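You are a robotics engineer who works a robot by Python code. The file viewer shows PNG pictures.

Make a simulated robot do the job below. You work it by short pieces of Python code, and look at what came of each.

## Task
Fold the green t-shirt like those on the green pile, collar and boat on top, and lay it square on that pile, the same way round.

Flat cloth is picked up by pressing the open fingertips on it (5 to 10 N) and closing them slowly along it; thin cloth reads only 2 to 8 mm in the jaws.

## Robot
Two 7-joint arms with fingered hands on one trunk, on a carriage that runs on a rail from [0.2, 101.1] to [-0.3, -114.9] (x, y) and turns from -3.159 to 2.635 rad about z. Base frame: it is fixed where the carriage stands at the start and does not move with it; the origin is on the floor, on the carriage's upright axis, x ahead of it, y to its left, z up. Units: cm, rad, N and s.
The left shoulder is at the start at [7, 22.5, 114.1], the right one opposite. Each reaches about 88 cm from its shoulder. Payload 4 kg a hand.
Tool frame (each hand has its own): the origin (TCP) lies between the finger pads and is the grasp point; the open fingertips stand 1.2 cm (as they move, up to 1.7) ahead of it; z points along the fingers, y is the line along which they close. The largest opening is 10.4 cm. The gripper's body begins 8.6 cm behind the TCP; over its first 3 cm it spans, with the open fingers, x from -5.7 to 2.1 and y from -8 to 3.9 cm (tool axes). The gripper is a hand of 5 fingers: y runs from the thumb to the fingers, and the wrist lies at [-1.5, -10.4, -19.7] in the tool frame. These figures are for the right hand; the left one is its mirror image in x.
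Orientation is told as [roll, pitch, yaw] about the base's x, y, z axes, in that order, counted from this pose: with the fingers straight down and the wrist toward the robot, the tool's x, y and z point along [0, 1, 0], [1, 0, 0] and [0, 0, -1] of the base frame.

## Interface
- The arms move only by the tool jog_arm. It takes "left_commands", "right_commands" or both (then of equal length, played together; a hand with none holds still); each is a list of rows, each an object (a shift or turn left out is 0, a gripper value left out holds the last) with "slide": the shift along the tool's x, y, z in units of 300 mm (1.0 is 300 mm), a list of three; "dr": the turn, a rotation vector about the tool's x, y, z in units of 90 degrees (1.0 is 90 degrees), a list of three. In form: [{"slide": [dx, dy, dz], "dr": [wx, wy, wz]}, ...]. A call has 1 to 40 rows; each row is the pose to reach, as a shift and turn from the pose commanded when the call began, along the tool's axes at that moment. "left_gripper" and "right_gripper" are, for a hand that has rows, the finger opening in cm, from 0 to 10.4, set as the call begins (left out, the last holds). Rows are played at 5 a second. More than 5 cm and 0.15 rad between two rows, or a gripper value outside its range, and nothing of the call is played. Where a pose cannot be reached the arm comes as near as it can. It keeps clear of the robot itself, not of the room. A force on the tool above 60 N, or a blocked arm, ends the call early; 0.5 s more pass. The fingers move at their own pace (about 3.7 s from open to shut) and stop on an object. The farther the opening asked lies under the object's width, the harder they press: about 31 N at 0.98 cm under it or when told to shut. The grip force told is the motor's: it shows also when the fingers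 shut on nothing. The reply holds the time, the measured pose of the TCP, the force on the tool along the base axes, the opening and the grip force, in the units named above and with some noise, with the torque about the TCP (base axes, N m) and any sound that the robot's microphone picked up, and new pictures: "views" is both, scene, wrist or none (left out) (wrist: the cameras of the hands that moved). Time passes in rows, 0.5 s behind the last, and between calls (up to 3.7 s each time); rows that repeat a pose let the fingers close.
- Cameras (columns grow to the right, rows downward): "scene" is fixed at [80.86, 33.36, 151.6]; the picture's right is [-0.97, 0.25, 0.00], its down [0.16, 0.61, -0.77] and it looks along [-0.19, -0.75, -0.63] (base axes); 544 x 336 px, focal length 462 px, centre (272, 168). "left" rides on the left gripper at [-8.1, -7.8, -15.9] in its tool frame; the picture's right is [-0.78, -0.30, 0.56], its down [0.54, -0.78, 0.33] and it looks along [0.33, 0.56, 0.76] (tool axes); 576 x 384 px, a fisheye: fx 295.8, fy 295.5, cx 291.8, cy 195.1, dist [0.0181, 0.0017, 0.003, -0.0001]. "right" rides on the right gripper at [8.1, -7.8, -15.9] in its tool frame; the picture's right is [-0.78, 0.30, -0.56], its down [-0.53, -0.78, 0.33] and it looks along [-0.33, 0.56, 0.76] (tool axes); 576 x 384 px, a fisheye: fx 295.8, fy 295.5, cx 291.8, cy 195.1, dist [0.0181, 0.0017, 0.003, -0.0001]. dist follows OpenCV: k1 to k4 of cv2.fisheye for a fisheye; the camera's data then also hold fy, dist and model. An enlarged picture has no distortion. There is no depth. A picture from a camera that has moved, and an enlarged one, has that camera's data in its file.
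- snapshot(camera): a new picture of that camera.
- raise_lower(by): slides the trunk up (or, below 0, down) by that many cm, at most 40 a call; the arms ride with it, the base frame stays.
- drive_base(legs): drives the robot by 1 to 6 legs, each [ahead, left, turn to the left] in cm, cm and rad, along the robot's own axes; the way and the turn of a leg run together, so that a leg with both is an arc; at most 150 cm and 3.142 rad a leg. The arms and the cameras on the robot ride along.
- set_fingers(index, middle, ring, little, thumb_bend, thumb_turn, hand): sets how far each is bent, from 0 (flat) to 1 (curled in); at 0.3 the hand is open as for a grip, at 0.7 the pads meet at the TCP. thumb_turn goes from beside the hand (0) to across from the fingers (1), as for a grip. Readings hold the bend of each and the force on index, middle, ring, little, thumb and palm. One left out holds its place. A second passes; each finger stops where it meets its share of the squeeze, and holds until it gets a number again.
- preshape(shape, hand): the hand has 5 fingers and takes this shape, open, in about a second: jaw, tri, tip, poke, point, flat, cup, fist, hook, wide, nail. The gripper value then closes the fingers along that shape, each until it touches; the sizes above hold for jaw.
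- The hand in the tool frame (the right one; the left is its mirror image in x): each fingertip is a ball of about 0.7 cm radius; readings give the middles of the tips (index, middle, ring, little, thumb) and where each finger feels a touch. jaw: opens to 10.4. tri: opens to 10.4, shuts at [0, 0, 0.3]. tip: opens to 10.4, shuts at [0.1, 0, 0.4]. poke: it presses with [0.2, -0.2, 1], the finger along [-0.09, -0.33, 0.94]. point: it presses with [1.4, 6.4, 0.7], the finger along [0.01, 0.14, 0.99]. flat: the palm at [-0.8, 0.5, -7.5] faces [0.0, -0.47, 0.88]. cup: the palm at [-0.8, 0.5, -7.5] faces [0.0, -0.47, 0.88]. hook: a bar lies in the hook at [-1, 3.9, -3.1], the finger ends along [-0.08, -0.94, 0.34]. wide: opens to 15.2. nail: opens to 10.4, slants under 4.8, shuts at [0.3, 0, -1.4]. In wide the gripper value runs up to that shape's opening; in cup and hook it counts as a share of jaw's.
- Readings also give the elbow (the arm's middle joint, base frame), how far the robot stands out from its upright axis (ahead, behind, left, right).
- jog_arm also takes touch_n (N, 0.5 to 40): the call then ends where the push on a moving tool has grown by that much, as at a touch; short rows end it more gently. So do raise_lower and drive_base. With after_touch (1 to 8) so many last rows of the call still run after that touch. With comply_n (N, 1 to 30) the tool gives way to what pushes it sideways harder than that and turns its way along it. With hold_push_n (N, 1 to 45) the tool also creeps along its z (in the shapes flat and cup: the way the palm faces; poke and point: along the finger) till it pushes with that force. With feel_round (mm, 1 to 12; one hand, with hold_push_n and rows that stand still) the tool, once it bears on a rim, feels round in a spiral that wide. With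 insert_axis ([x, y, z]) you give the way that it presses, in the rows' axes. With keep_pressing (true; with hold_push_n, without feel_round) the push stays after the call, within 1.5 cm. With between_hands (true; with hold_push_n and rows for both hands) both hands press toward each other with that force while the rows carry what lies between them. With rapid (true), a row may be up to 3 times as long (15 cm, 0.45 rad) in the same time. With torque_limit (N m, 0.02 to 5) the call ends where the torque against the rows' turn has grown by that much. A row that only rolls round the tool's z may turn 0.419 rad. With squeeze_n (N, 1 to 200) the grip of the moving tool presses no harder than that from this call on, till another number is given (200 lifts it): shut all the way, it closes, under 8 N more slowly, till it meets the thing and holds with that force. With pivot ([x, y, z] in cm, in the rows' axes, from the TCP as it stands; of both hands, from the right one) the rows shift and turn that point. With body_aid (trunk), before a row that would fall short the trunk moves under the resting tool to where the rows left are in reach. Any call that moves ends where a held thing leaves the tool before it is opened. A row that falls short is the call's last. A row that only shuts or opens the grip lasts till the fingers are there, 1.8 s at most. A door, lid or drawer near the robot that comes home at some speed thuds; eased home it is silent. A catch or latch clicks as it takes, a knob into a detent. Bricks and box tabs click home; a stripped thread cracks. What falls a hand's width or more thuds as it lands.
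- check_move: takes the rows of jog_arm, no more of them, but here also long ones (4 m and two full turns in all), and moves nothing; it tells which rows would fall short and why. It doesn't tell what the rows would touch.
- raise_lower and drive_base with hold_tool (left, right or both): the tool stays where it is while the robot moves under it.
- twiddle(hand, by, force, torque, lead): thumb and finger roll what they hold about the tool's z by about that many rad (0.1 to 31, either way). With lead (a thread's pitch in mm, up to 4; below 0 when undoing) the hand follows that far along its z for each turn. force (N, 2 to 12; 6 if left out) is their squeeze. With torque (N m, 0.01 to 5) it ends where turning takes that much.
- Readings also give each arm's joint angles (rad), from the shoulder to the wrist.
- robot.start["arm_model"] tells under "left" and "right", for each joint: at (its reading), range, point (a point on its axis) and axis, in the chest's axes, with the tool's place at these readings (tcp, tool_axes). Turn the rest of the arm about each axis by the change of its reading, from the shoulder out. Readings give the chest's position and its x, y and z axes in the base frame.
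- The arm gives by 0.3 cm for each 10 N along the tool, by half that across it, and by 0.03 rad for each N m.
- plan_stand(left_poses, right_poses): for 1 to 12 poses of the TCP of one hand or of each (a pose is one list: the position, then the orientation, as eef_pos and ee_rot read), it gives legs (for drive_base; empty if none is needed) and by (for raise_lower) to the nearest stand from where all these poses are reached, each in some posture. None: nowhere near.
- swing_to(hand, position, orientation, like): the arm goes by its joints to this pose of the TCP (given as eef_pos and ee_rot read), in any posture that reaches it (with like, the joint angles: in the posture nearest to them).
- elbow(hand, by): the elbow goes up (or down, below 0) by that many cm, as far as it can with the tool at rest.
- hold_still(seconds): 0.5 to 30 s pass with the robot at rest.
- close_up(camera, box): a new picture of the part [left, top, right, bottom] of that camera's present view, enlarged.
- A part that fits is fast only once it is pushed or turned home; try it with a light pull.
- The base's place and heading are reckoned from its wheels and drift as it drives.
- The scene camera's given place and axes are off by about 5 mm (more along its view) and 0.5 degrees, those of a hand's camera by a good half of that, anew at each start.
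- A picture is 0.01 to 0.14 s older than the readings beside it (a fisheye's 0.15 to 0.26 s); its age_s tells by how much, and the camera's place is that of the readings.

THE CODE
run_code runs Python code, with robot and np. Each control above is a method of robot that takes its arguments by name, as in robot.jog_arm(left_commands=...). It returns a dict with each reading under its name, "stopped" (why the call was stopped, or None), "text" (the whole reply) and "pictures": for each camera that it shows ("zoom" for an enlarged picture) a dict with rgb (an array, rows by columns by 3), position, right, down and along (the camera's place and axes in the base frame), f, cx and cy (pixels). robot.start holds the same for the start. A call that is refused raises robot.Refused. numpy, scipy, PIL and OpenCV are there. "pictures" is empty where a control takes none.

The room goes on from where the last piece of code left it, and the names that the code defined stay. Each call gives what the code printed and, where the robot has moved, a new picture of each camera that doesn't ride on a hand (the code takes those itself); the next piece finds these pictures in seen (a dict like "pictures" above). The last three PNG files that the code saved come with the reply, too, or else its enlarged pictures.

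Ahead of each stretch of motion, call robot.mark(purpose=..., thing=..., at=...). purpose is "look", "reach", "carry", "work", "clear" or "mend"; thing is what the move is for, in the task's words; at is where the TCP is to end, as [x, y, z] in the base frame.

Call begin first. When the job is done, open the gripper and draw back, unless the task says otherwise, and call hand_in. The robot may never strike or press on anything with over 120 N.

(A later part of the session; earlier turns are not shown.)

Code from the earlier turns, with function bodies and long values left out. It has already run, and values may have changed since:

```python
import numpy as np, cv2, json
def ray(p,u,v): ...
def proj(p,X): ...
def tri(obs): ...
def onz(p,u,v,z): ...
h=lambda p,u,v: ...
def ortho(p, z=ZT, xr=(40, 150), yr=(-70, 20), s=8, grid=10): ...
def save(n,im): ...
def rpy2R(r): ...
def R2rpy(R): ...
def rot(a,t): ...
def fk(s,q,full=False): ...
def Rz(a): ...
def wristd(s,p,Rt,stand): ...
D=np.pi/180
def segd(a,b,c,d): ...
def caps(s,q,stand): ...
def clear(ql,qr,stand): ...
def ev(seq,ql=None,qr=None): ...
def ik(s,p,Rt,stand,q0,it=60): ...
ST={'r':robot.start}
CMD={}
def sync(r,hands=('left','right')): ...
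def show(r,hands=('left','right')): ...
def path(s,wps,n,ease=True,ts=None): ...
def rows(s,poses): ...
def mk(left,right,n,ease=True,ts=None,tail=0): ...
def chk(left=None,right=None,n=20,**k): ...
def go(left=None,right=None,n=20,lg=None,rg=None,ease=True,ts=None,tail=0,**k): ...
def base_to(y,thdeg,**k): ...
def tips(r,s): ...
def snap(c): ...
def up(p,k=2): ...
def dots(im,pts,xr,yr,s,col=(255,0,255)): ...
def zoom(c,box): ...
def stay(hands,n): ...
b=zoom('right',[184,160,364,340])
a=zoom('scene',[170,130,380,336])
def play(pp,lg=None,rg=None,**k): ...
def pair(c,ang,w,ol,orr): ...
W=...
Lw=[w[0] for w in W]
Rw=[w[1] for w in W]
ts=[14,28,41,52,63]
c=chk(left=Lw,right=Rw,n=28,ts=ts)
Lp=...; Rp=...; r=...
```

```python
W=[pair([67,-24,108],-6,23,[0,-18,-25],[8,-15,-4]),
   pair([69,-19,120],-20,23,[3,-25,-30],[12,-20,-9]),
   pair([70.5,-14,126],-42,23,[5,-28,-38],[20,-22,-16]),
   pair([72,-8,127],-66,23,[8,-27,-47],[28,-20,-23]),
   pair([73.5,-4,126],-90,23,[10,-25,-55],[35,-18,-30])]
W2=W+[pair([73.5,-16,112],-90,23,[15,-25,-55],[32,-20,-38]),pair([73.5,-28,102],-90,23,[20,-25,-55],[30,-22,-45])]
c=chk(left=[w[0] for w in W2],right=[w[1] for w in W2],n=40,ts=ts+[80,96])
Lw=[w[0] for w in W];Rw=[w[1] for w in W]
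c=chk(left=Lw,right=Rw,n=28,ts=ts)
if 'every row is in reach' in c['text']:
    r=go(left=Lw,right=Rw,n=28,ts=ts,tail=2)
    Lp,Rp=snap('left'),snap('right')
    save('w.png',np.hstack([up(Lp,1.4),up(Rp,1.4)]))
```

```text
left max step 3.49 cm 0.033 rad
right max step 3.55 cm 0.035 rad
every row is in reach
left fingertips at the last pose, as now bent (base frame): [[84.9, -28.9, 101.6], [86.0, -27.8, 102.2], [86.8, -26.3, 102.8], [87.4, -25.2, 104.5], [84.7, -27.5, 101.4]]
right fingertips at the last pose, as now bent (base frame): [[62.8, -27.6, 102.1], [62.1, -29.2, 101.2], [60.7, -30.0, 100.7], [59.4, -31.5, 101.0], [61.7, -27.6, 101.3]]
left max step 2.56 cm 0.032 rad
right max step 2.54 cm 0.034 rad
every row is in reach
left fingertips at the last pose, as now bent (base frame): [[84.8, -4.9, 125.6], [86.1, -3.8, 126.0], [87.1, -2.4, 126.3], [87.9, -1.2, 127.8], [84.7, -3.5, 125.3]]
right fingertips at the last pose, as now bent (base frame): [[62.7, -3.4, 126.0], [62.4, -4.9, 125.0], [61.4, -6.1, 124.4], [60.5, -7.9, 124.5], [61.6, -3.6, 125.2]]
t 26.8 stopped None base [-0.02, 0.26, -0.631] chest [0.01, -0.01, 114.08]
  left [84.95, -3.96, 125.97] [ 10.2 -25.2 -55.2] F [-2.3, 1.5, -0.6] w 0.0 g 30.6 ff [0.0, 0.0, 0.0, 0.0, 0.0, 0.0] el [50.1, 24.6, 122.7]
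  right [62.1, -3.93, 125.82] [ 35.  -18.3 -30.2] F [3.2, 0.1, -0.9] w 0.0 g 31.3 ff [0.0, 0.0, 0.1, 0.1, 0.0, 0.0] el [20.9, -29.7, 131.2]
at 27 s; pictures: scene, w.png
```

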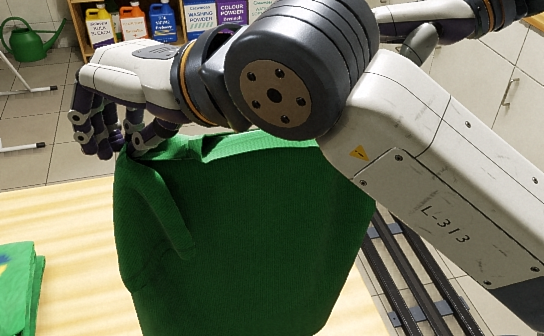

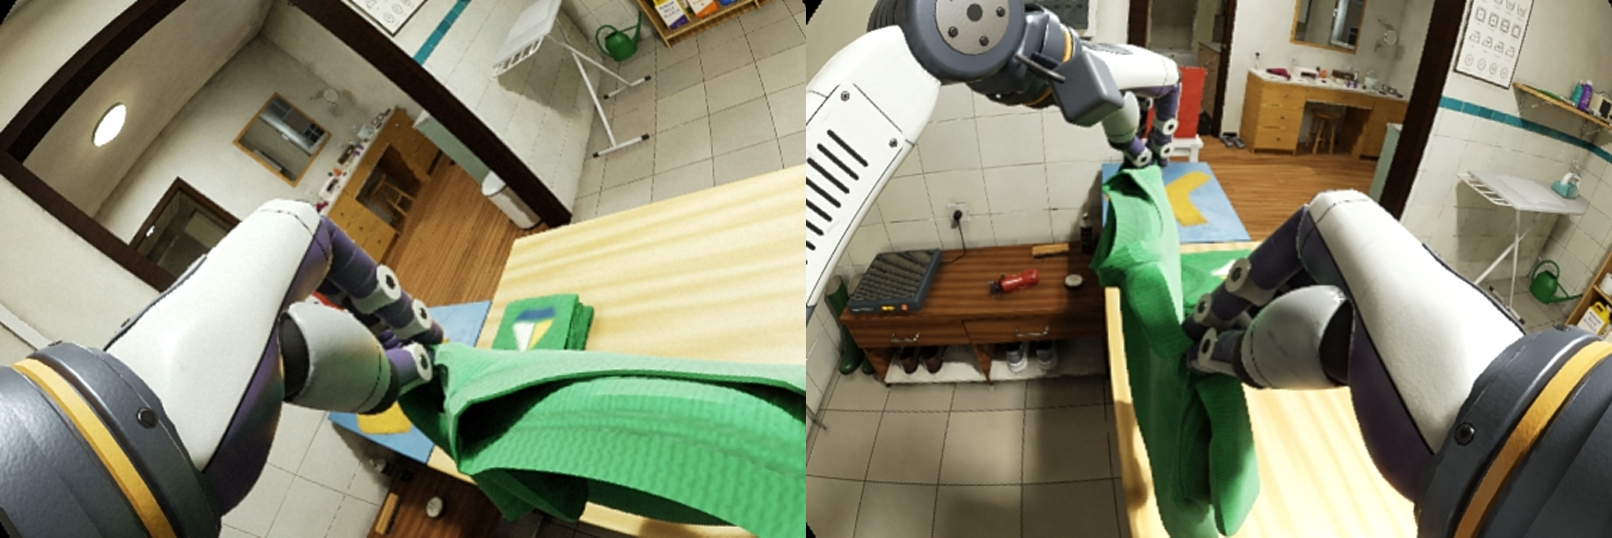

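```python
a=zoom('right',[170,150,400,384]);b=zoom('scene',[90,110,400,336]);c_=zoom('left',[260,220,576,384])
save('a.png',up(a,1.7));save('b.png',up(b,2));save('c.png',up(c_,1.7))
```

```text
at 29 s; pictures: a.png, b.png, c.png
```

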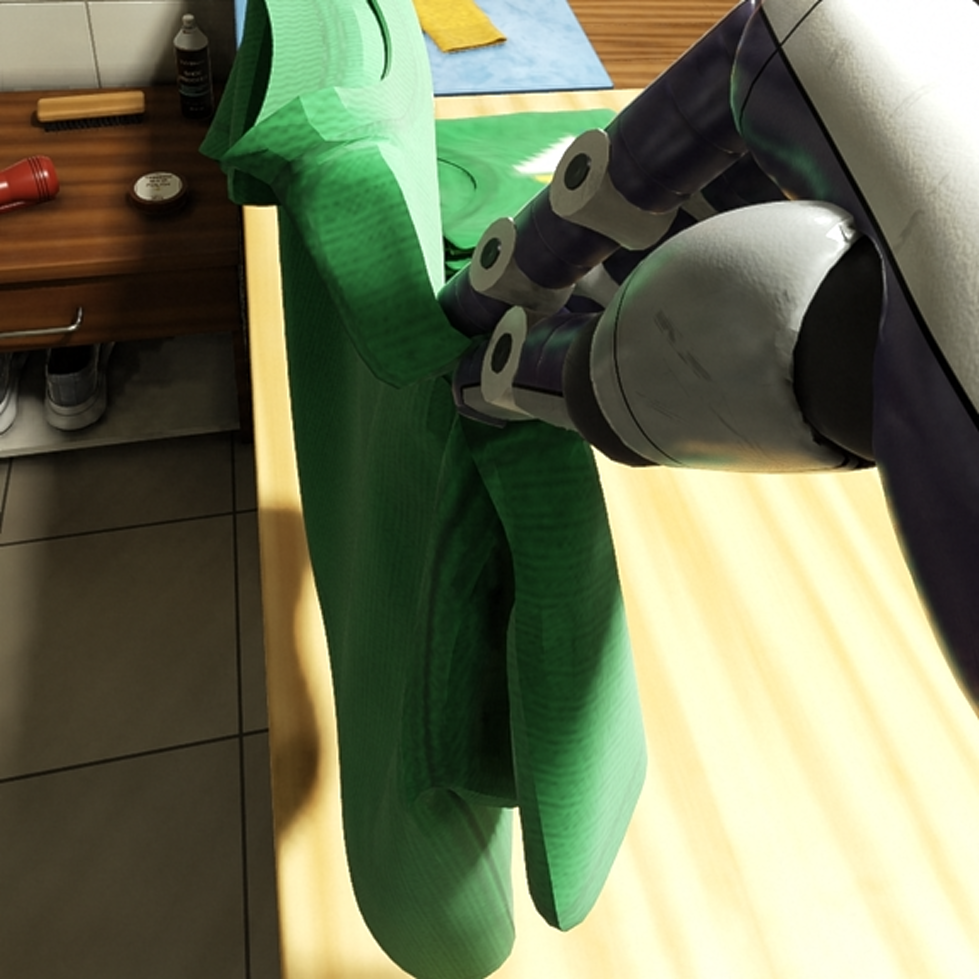

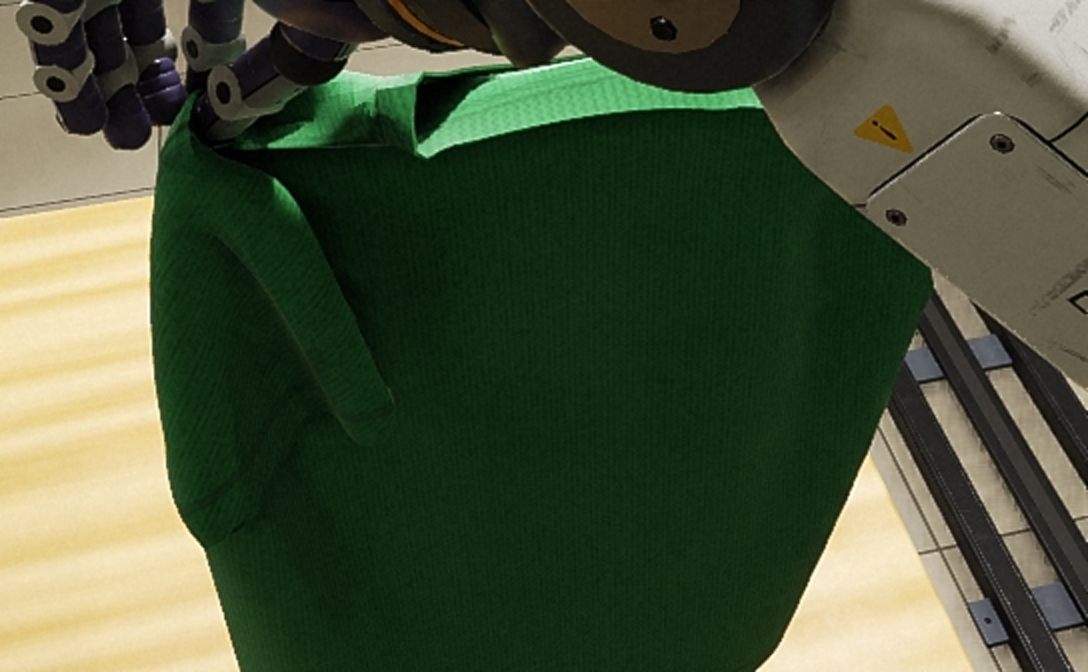

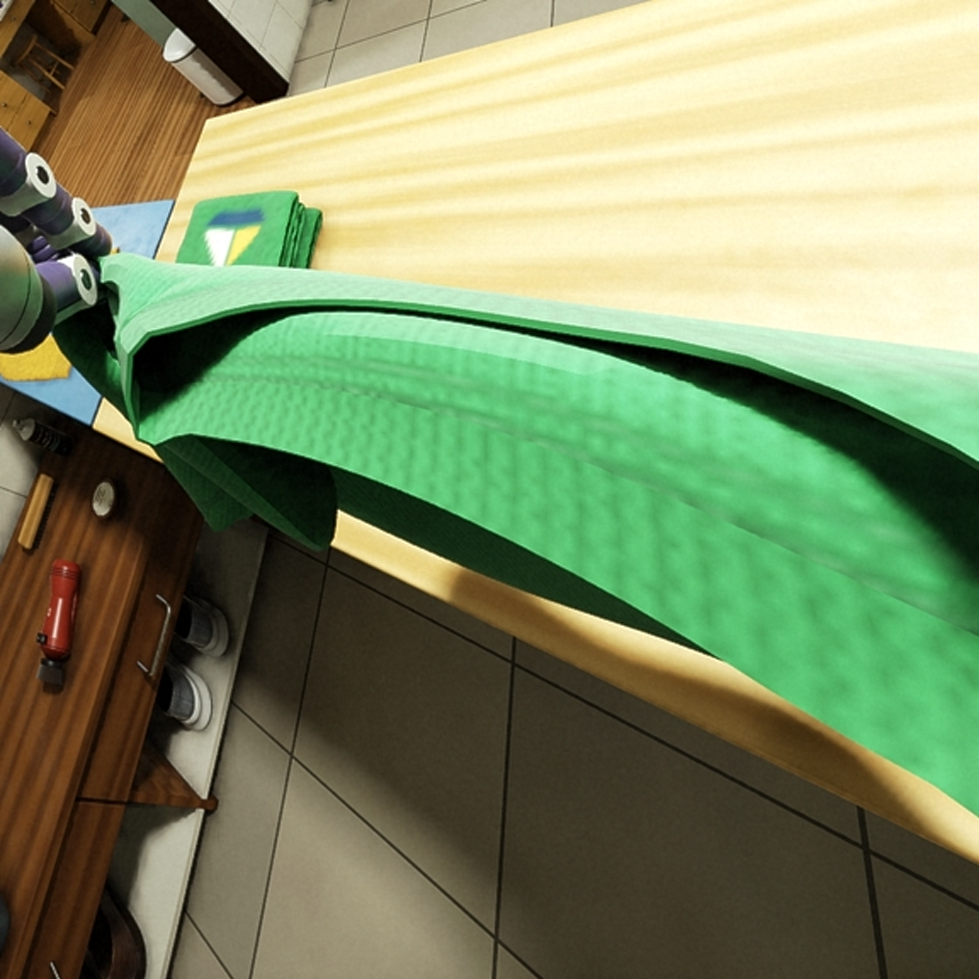

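```python
robot.mark(purpose='work',thing='lay the green t-shirt face down',at=[73.5,-28,103])
for yw in (-70,-62,-55,-45):
    W=[pair([73.5,-7.5,120.5],-90,22.7,[10,-25,-57],[35,-18,-34]),pair([73.5,-17,113],-90,22.7,[15,-25,-60],[33,-18,(-34+yw)/2]),pair([73.5,-28,103],-90,22.7,[22,-25,-62],[30,-18,yw])]
    Lw=[w[0] for w in W];Rw=[w[1] for w in W];ts=[7,19,34]
    c=chk(left=Lw,right=Rw,n=18,ts=ts)
    if 'every row is in reach' in c['text']:
        print('yaw',yw)
        r=go(left=Lw,right=Rw,n=18,ts=ts,tail=1)
        Lp,Rp=snap('left'),snap('right')
        save('w.png',np.hstack([up(Lp,1.4),up(Rp,1.4)]));break
```

```text
left max step 2.24 cm 0.016 rad
right max step 2.24 cm 0.059 rad
every row is in reach
left fingertips at the last pose, as now bent (base frame): [[84.7, -28.9, 102.6], [85.9, -27.9, 103.2], [86.8, -26.5, 103.9], [87.4, -25.6, 105.6], [84.7, -27.4, 102.4]]
right fingertips at the last pose, as now bent (base frame): [[63.0, -28.0, 103.0], [61.8, -29.1, 102.2], [60.1, -29.2, 101.7], [58.3, -30.0, 102.0], [62.1, -27.6, 102.3]]
yaw -70
t 32.8 stopped None base [-0.02, 0.26, -0.631] chest [0.01, -0.01, 113.93]
  left [84.81, -28.04, 103.04] [ 21.8 -25.3 -62.3] F [-1.2, 1.7, -0.8] w 0.0 g 31.1 ff [0.1, 0.1, 0.1, 0.0, 0.0, 0.0] el [52.81, 10.8, 115.3]
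  right [62.25, -28.06, 102.96] [ 30.4 -18.1 -69.9] F [0.9, 0.4, -0.9] w 0.0 g 31.3 ff [0.0, 0.0, 0.0, 0.0, 0.0, 0.1] el [22.1, -38.6, 116.3]
at 33 s; pictures: scene, w.png
```

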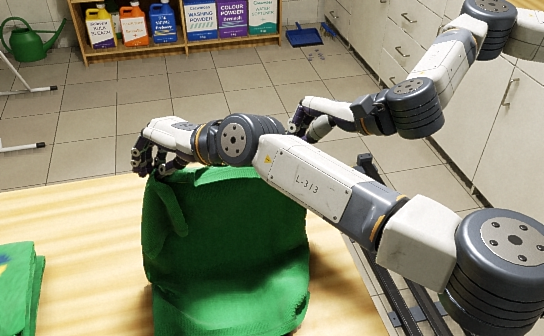

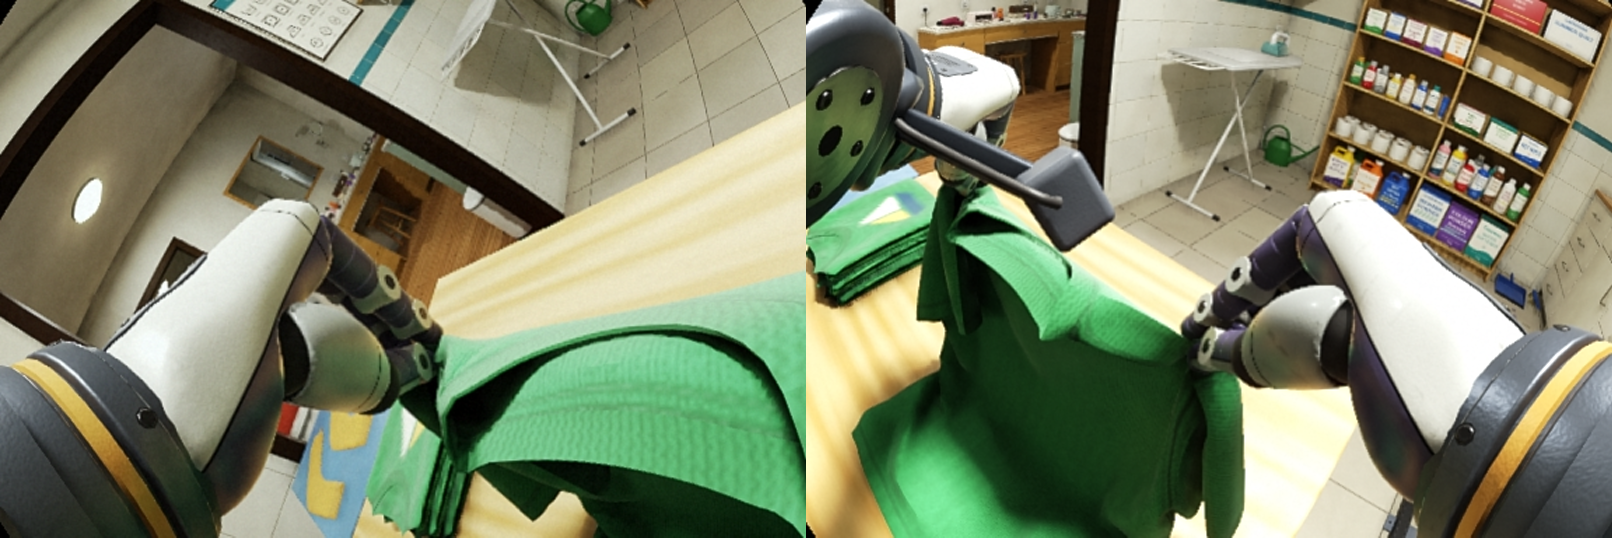

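```python
r=base_to(-24,-36,hold_tool='both')
b=zoom('scene',[110,150,350,336]);a=zoom('right',[0,150,380,384])
save('b.png',up(b,2));save('a.png',up(a,1.8))
save('o.png',np.hstack([ortho(p,80.5,(46,100),(-40,6),12,5) for p in (a,b)]))
```

```text
t 37.0 stopped None base [-0.08, -11.19, -0.632] chest [-0.07, -10.88, 113.93]
  left [84.69, -28.01, 103.1] [ 21.8 -25.4 -62.3] F [-1.4, 1.6, -0.8] w 0.0 g 31.1 ff [0.0, 0.1, 0.1, 0.0, 0.0, 0.0] el [52.2, 10.4, 115.2]
  right [62.14, -27.92, 102.99] [ 30.1 -18.6 -70.3] F [1.1, 0.1, -0.6] w 0.0 g 30.8 ff [0.0, 0.0, 0.0, 0.1, 0.0, 0.1] el [25.3, -41.5, 116.1]
at 38 s; pictures: scene, b.png, a.png, o.png
```

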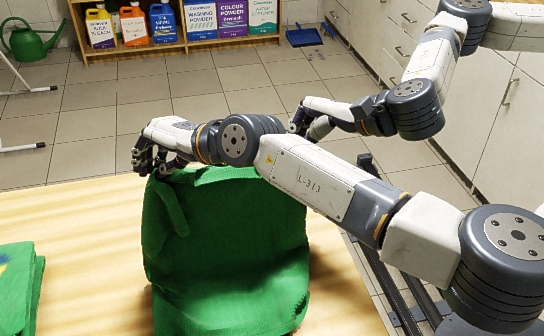

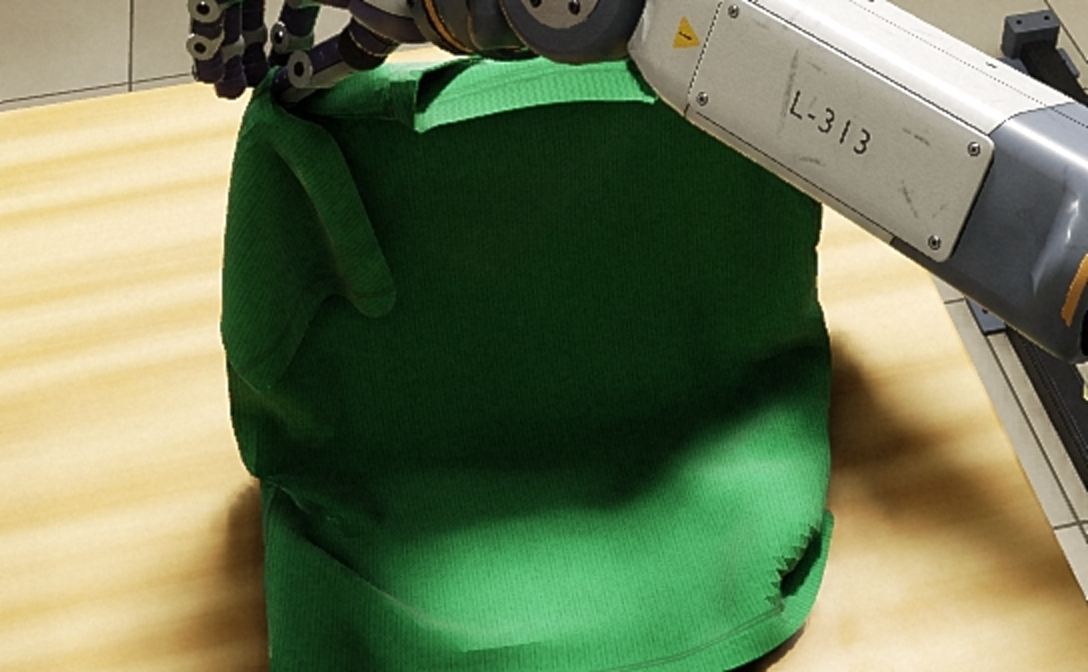

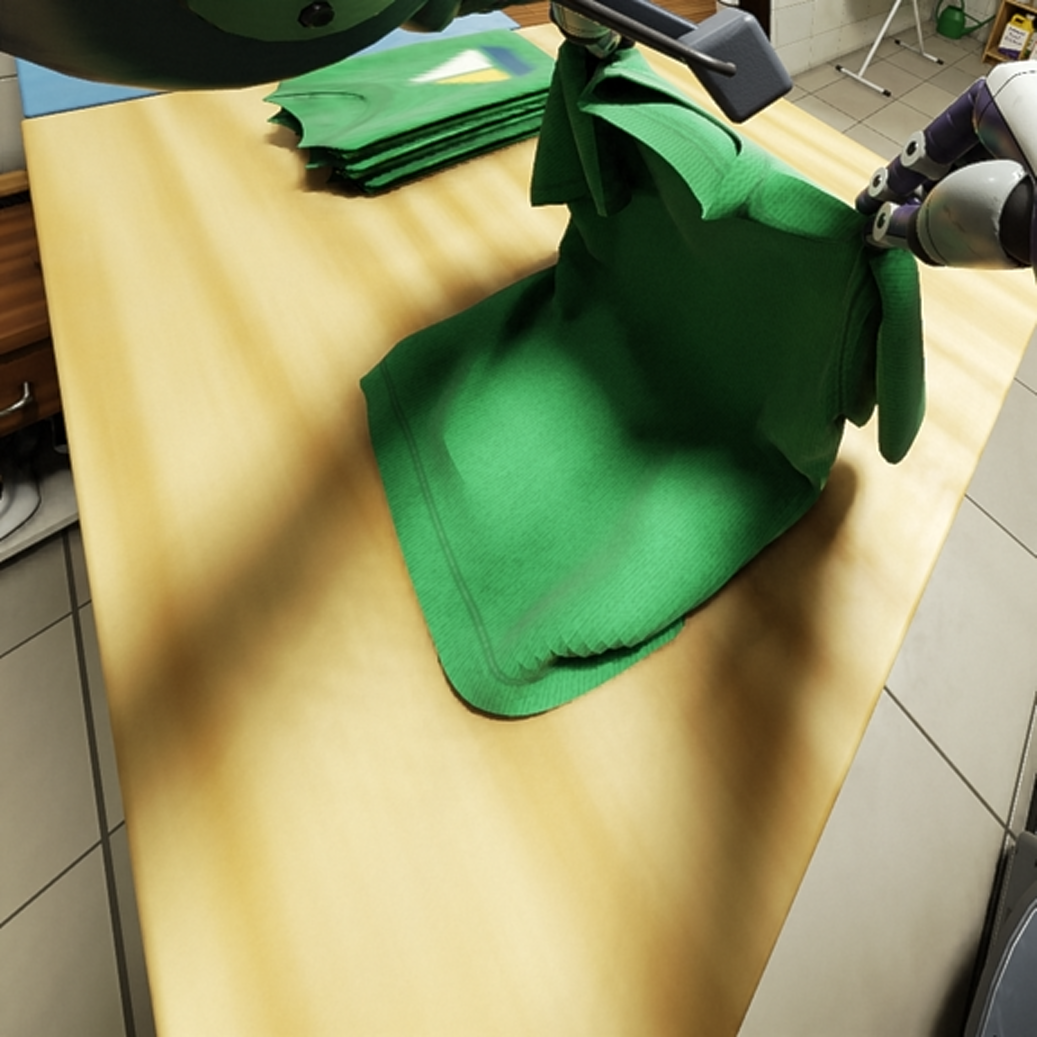

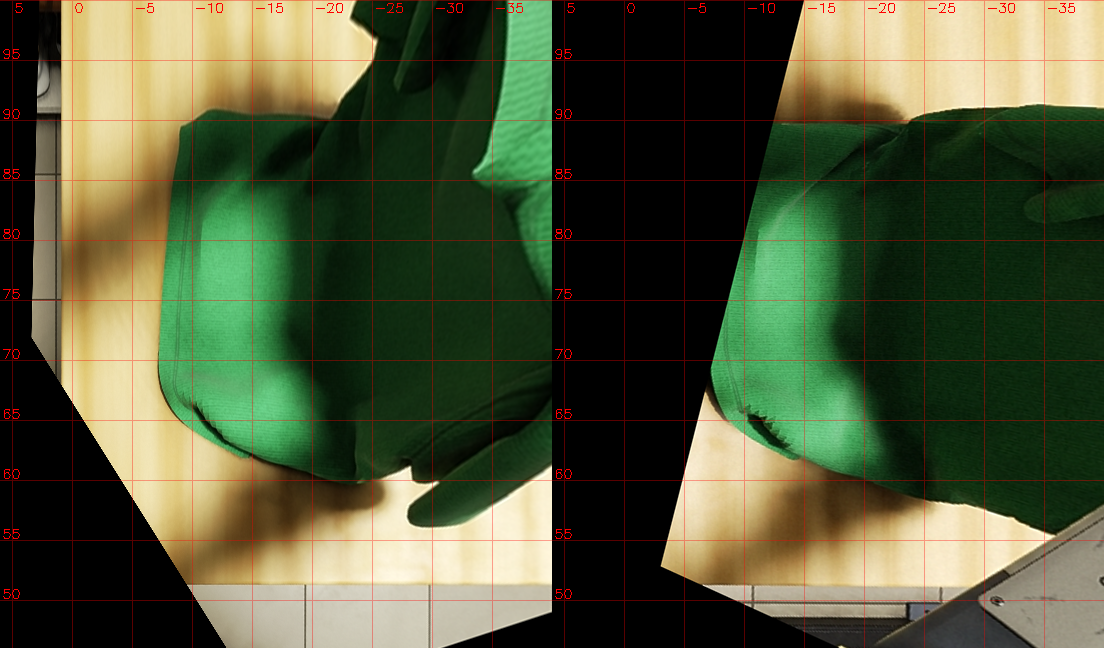

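```python
print(r['text'])
W=[pair([73.5,-38,95],-90,22.7,[24,-28,-58],[28,-20,-70]),pair([73.5,-51,84],-90,22.7,[26,-30,-55],[25,-22,-70])]
c=chk(left=[w[0] for w in W],right=[w[1] for w in W],n=16)
```

```text
clock: 37.0
left_eef_pos: [84.69, -28.01, 103.1]
left_ee_rot: [0.381, -0.443, -1.087]
left_contact_force: [-1.4, 1.6, -0.8]
left_wrist_torque: [-0.21, -0.08, -0.1]
left_grip_width: 0.0
left_grasp_force: 31.1
left_shape: jaw
left_bend: [0.68, 0.71, 0.72, 0.72, 0.7, 1.0]
left_finger forces: [0.0, 0.1, 0.1, 0.0, 0.0, 0.0]
left_fingertips: [[-0.69, 0.39, 0.48], [1.06, 0.41, 0.46], [2.66, 0.03, 0.11], [4.35, 0.15, -1.2], [0.06, -0.81, 0.28]]
left_joint angles: [1.632, 0.906, -1.618, 1.267, 1.136, -0.494, 0.143]
left_elbow: [52.2, 10.4, 115.2]
right_eef_pos: [62.14, -27.92, 102.99]
right_ee_rot: [0.525, -0.325, -1.227]
right_contact_force: [1.1, 0.1, -0.6]
right_wrist_torque: [-0.04, -0.02, -0.03]
right_grip_width: 0.0
right_grasp_force: 30.8
right_shape: jaw
right_bend: [0.7, 0.69, 0.72, 0.72, 0.7, 1.0]
right_finger forces: [0.0, 0.0, 0.0, 0.1, 0.0, 0.1]
right_fingertips: [[0.69, 0.28, 0.43], [-1.14, 0.56, 0.61], [-2.66, 0.02, 0.0], [-4.29, 0.21, -1.25], [-0.16, -0.58, 0.42]]
right_joint angles: [1.644, -0.326, -1.614, 1.215, 0.574, -1.637, 2.215]
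right_elbow: [25.3, -41.5, 116.1]
trunk travel left (down, up): [-63.4, 30.6]
robot x, y, heading: [-0.08, -11.19, -0.632]
stands out: [84.0, 89.0, 116.0, 109.0]
chest position: [-0.07, -10.88, 113.93]
chest axes: [[0.8068, -0.5908, 0.0005], [0.5908, 0.8068, 0.0], [-0.0005, 0.0003, 1.0]]
cut short: leg 1
left max step 2.17 cm 0.018 rad
right max step 2.17 cm 0.008 rad
left hand would fall short: row 14, 15, 16 (row 14: joint 4 at its end (1 is at the shoulder); short by 1.9 cm and 0.0 rad; no clear posture reaches the last pose from here; with body_aid the robot looks for a place from which the rows are in reach)
left fingertips at the last pose, as now bent (base frame): [[85.0, -51.9, 83.5], [86.0, -50.7, 84.2], [86.6, -49.2, 84.9], [86.9, -48.0, 86.6], [84.7, -50.4, 83.4]]
right fingertips at the last pose, as now bent (base frame): [[63.0, -51.0, 84.0], [61.7, -52.2, 83.2], [60.0, -52.2, 82.9], [58.2, -52.9, 83.3], [62.0, -50.6, 83.3]]
at 38 s; pictures: scene
```

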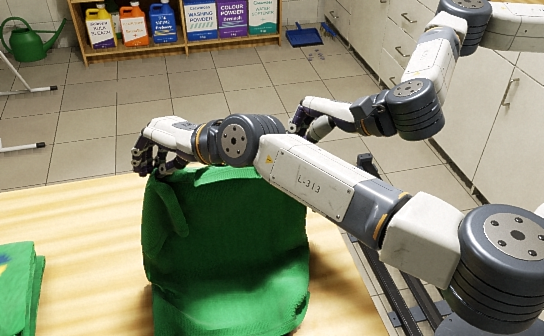

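```python
r=base_to(-20.2,-36.2)
y0=r['left_eef_pos'][1]
W=[pair([73.5,y0-7,94],-90,22.7,[24,-28,-60],[28,-20,-72]),pair([73.5,-51,86.5],-90,22.7,[24,-30,-60],[25,-22,-75])]
Lw=[w[0] for w in W];Rw=[w[1] for w in W]
c=chk(left=Lw,right=Rw,n=13)
a=zoom('right',[0,150,380,384]);save('a.png',up(a,1.5))
if 'every row is in reach' in c['text']:
    r=go(left=Lw,right=Rw,n=13)
    Lp,Rp=snap('left'),snap('right')
    save('w.png',np.hstack([up(Lp,1.4),up(Rp,1.4)]))
    b=zoom('scene',[100,130,360,336]);save('b.png',up(b,2))
```

```text
t 40.0 stopped None base [0.08, -19.97, -0.63] chest [0.02, -20.17, 113.93]
  left [84.77, -37.21, 103.0] [ 21.8 -25.3 -62.2] F [-0.6, 1.5, -1.0] w 0.0 g 31.1 ff [0.1, 0.0, 0.0, 0.0, 0.0, 0.0] el [52.1, 1.3, 115.2]
  right [62.25, -37.15, 102.89] [ 30.1 -18.5 -70.3] F [0.9, -0.3, -0.5] w 0.0 g 31.2 ff [0.0, 0.0, 0.0, 0.0, 0.1, 0.1] el [25.3, -50.6, 116.1]
left max step 2.00 cm 0.014 rad
right max step 1.99 cm 0.018 rad
every row is in reach
left fingertips at the last pose, as now bent (base frame): [[84.8, -51.7, 86.1], [85.9, -50.6, 86.8], [86.7, -49.2, 87.4], [87.2, -48.1, 89.1], [84.7, -50.3, 86.0]]
right fingertips at the last pose, as now bent (base frame): [[63.0, -51.0, 86.6], [61.6, -52.0, 85.8], [59.8, -51.8, 85.5], [58.0, -52.5, 86.0], [62.0, -50.5, 85.9]]
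t 44.0 stopped None base [0.08, -20.0, -0.63] chest [-0.02, -20.07, 113.93]
  left [84.77, -50.87, 86.55] [ 24.1 -30.1 -60.1] F [-0.8, 1.7, -0.7] w 0.0 g 30.7 ff [0.0, 0.0, 0.0, 0.0, 0.0, 0.1] el [50.5, -13.5, 103.8]
  right [62.17, -50.84, 86.54] [ 25.2 -22.  -74.9] F [1.5, -0.3, -0.8] w 0.0 g 31.1 ff [0.1, 0.0, 0.0, 0.1, 0.0, 0.0] el [22.1, -55.3, 103.7]
at 44 s; pictures: scene, a.png, w.png, b.png
```

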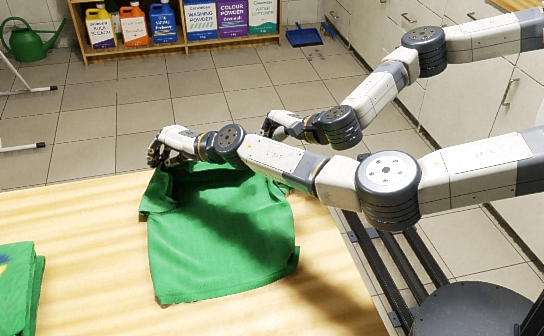

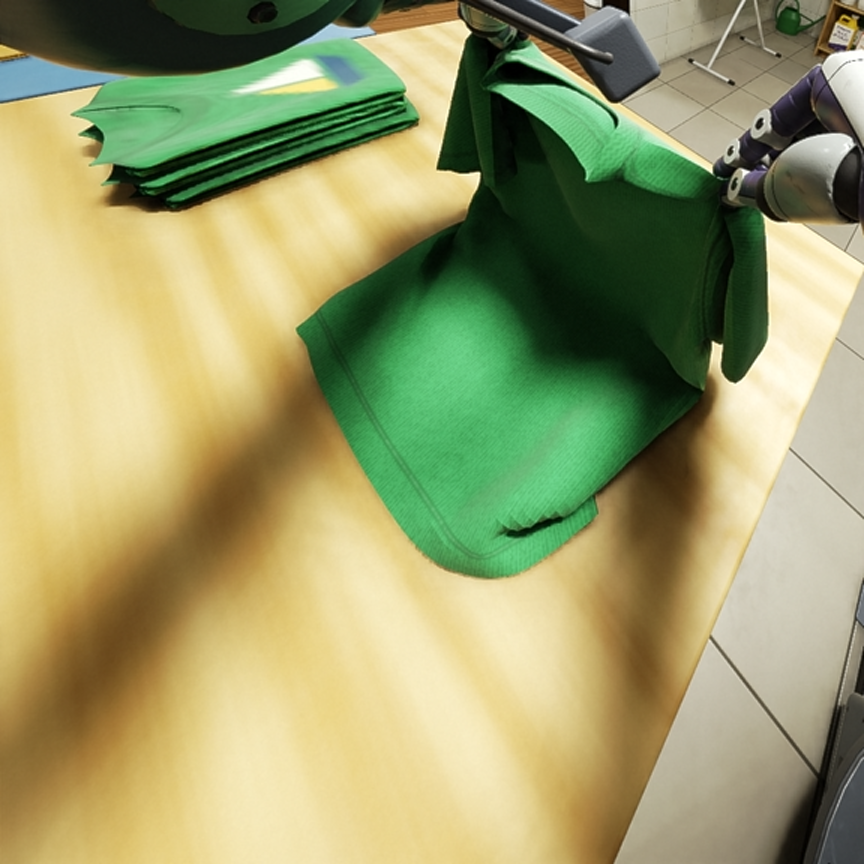

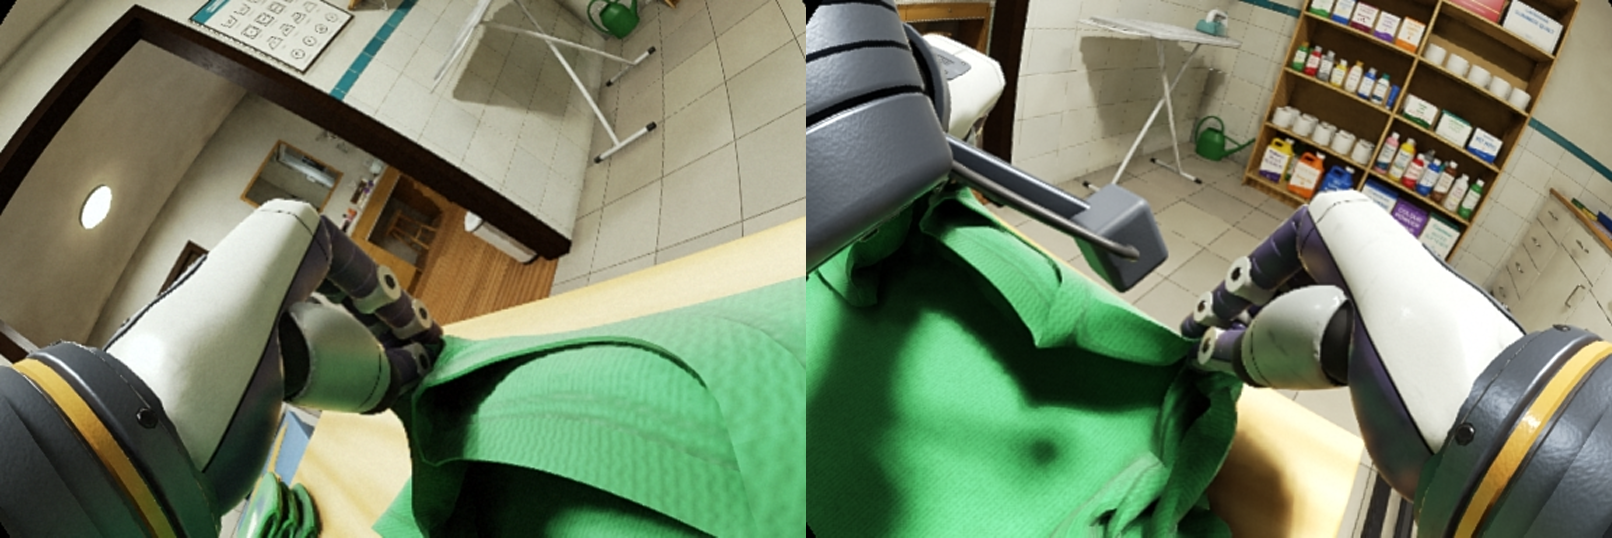

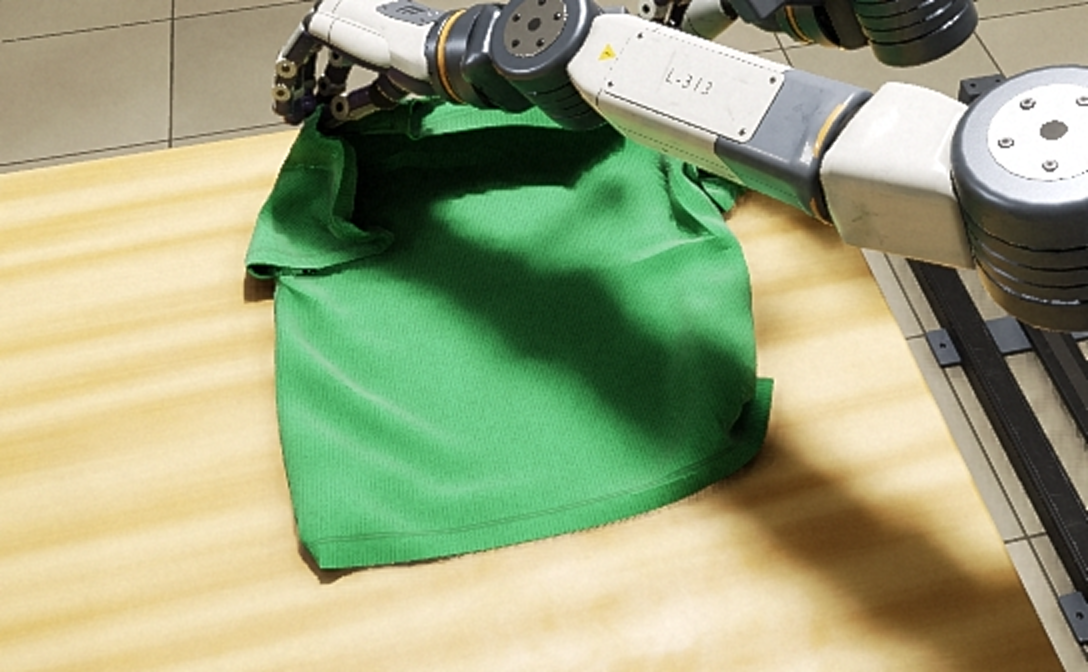

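```python
a=zoom('right',[150,220,400,384]);save('a.png',up(a,1.7))
W=[pair([73,-53.5,84.5],-90,23,[24,-33,-60],[20,-26,-78]),pair([72.7,-55.5,83.3],-90,23,[24,-36,-60],[15,-30,-80])]
Lw=[w[0] for w in W];Rw=[w[1] for w in W]
c=chk(left=Lw,right=Rw,n=7)
save('o.png',ortho(b,80.5,(46,100),(-62,-5),14,5))
```

```text
left max step 1.17 cm 0.026 rad
right max step 1.31 cm 0.056 rad
every row is in reach
left fingertips at the last pose, as now bent (base frame): [[84.2, -56.3, 83.0], [85.3, -55.1, 83.6], [86.0, -53.6, 84.2], [86.4, -52.3, 85.8], [84.1, -54.8, 82.7]]
right fingertips at the last pose, as now bent (base frame): [[62.0, -55.6, 83.3], [60.4, -56.5, 82.9], [58.7, -56.1, 82.7], [56.8, -56.3, 83.5], [61.0, -55.1, 82.7]]
at 44 s; pictures: scene, a.png, o.png
```

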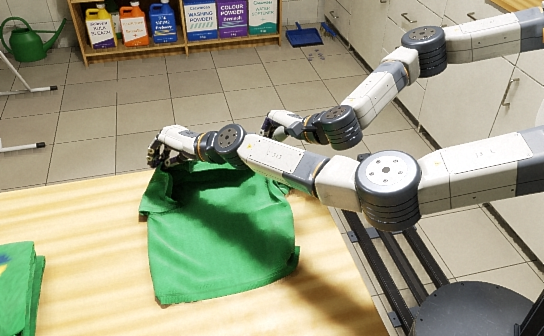

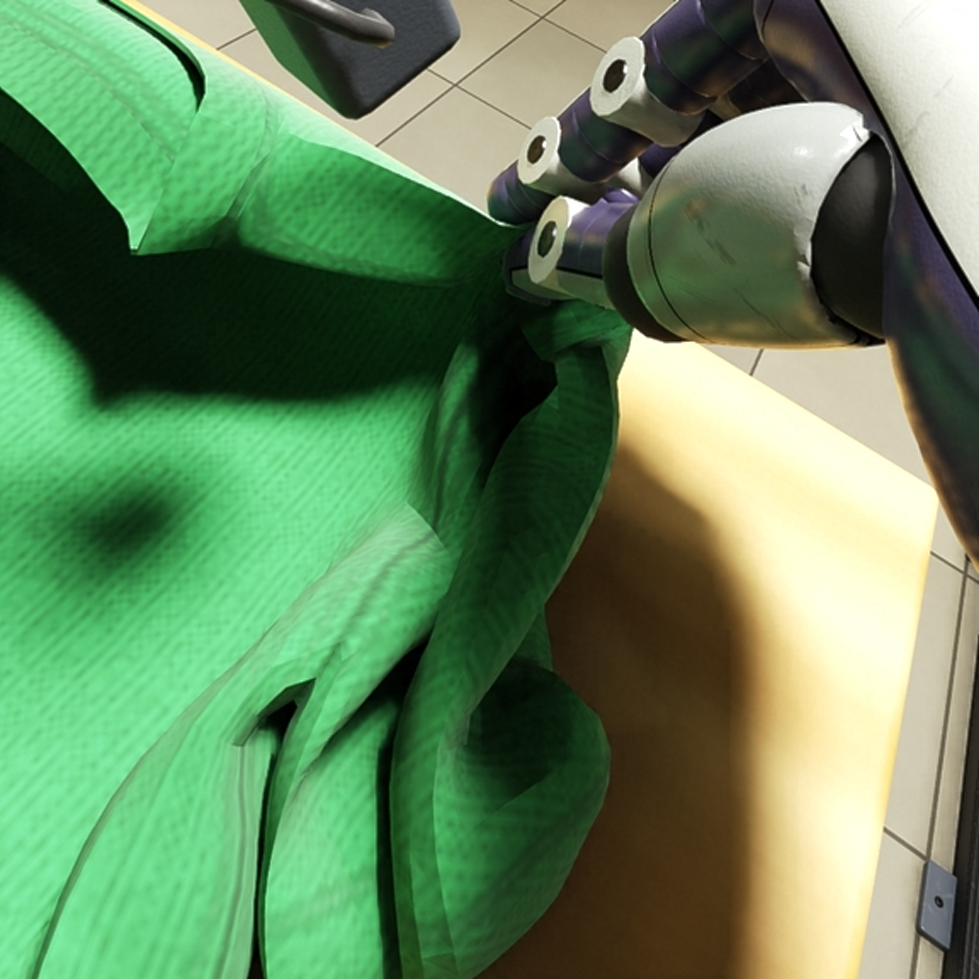

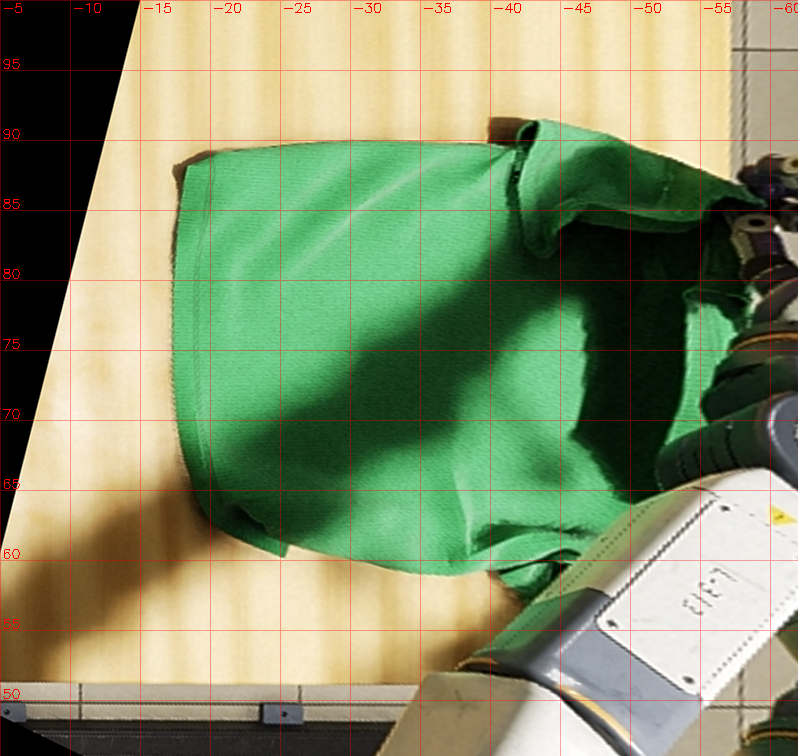

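```python
W=[pair([73.2,-52.5,84.5],-90,23,[24,-33,-60],[20,-26,-78]),pair([73,-53.8,83.0],-90,23,[24,-36,-60],[15,-30,-80])]
Lw=[w[0] for w in W];Rw=[w[1] for w in W]
r=go(left=Lw,right=Rw,n=7)
b=zoom('scene',[100,130,360,336]);save('b.png',up(b,2))
robot.mark(purpose='clear',thing='green t-shirt',at=[73,-54,95])
W=[pair([73,-54.3,83.4],-90,23,[24,-36,-60],[15,-30,-80])]
r=go(left=[W[0][0]],right=[W[0][1]],n=5,lg=4.5,rg=4.5,tail=2)
Lp,Rp=snap('left'),snap('right')
save('w.png',np.hstack([up(Lp,1.4),up(Rp,1.4)]))
```

```text
t 46.0 stopped None base [0.08, -20.0, -0.63] chest [-0.03, -20.06, 114.0]
  left [84.39, -53.73, 83.05] [ 23.9 -35.9 -60.1] F [-2.0, 2.1, -0.6] w 0.0 g 30.6 ff [0.0, 0.1, 0.0, 0.1, 0.0, 0.1] el [47.1, -17.9, 99.0]
  right [61.51, -53.68, 83.05] [ 14.9 -30.1 -79.7] F [1.7, -0.2, -0.7] w 0.0 g 30.9 ff [0.0, 0.0, 0.0, 0.1, 0.0, 0.0] el [23.5, -49.3, 102.0]
t 48.5 stopped None base [0.08, -20.0, -0.63] chest [-0.03, -20.06, 114.0]
  left [84.46, -54.18, 83.48] [ 24.  -35.9 -60.1] F [-0.3, 1.8, -1.0] w 4.55 g 0.0 ff [0.1, 0.0, 0.1, 0.0, 0.0, 0.1] el [47.1, -18.4, 99.4]
  right [61.46, -54.22, 83.45] [ 14.9 -30.1 -79.8] F [0.4, -0.2, -0.9] w 4.55 g 0.1 ff [0.0, 0.1, 0.0, 0.0, 0.0, 0.0] el [23.4, -49.9, 102.1]
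at 49 s; pictures: scene, b.png, w.png
```

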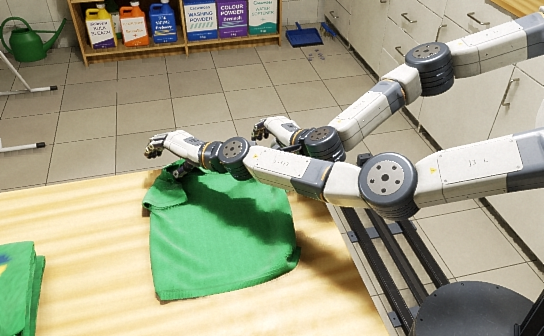

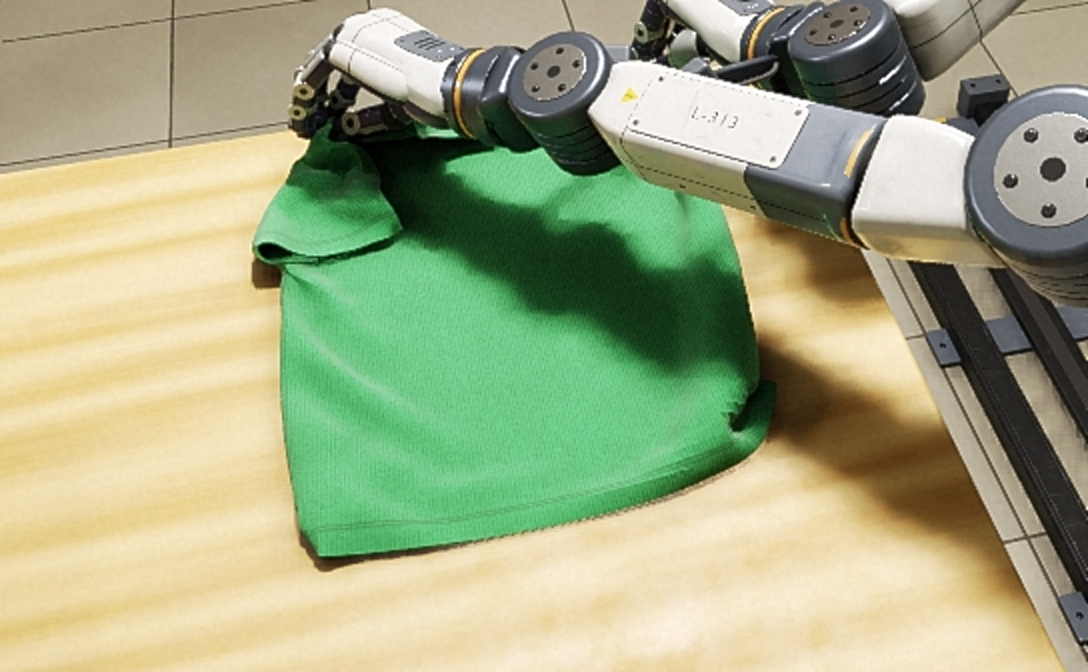

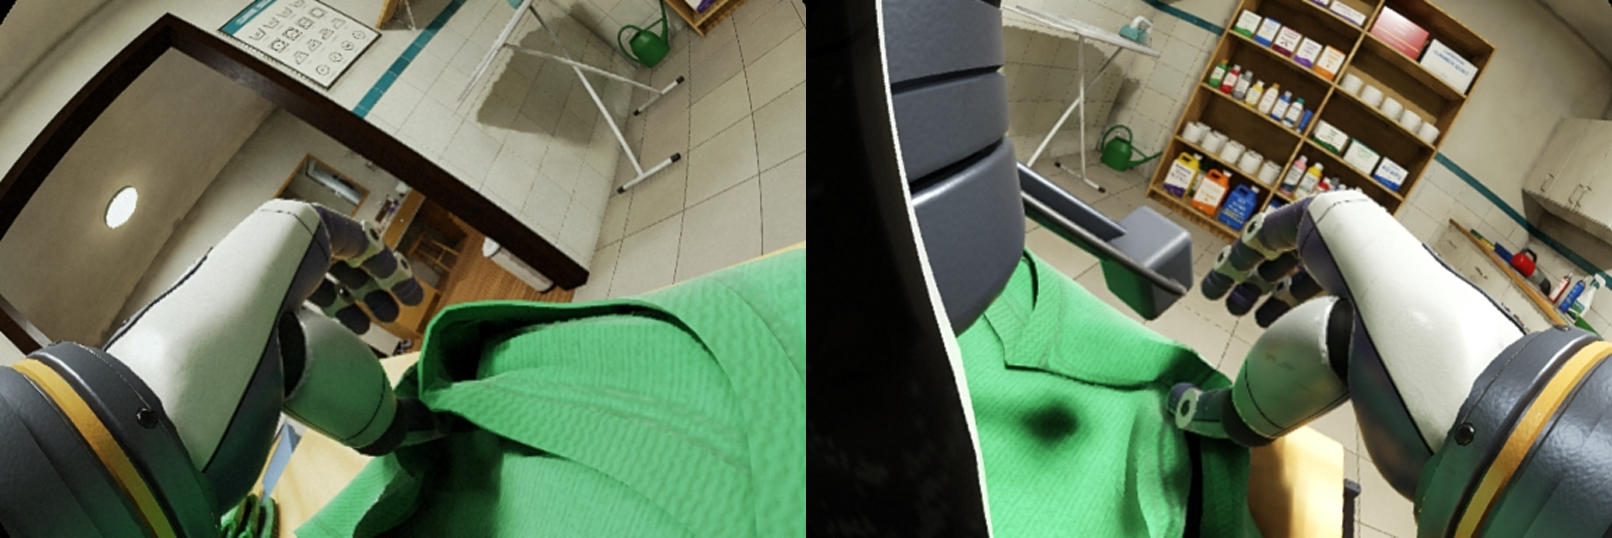

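```python
print(tips(r,'left').round(1),tips(r,'right').round(1))
a=zoom('left',[230,190,420,384]);b=zoom('right',[110,170,350,384]);c_=zoom('scene',[135,135,265,215])
save('a.png',np.hstack([up(a,1.3),up(b,1.3)]));save('b.png',up(c_,2))
c=chk(left=[[83.5,-57,85,24,-40,-60],[82,-58,90,20,-40,-55]],right=[[61.5,-57,85,15,-33,-80],[61,-58,90,15,-30,-70]],n=8)
```

```text
[[ 85.6 -56.8  84.7]
 [ 86.7 -55.7  85.3]
 [ 87.5 -54.4  86.1]
 [ 87.9 -53.2  87.7]
 [ 83.4 -52.1  81.6]] [[ 62.6 -56.7  84.7]
 [ 61.  -57.3  84.3]
 [ 59.3 -57.6  84.4]
 [ 57.6 -57.6  85.2]
 [ 61.  -51.8  81.7]]
left max step 1.59 cm 0.032 rad
right max step 1.49 cm 0.050 rad
every row is in reach
left fingertips at the last pose, as now bent (base frame): [[83.2, -60.3, 91.6], [84.3, -59.1, 92.0], [85.1, -57.7, 92.7], [85.3, -56.4, 94.2], [80.8, -56.1, 87.9]]
right fingertips at the last pose, as now bent (base frame): [[62.5, -60.1, 91.3], [61.1, -61.0, 91.0], [59.4, -61.6, 90.9], [57.8, -61.9, 91.8], [60.2, -55.5, 88.3]]
at 49 s; pictures: scene, a.png, b.png
```

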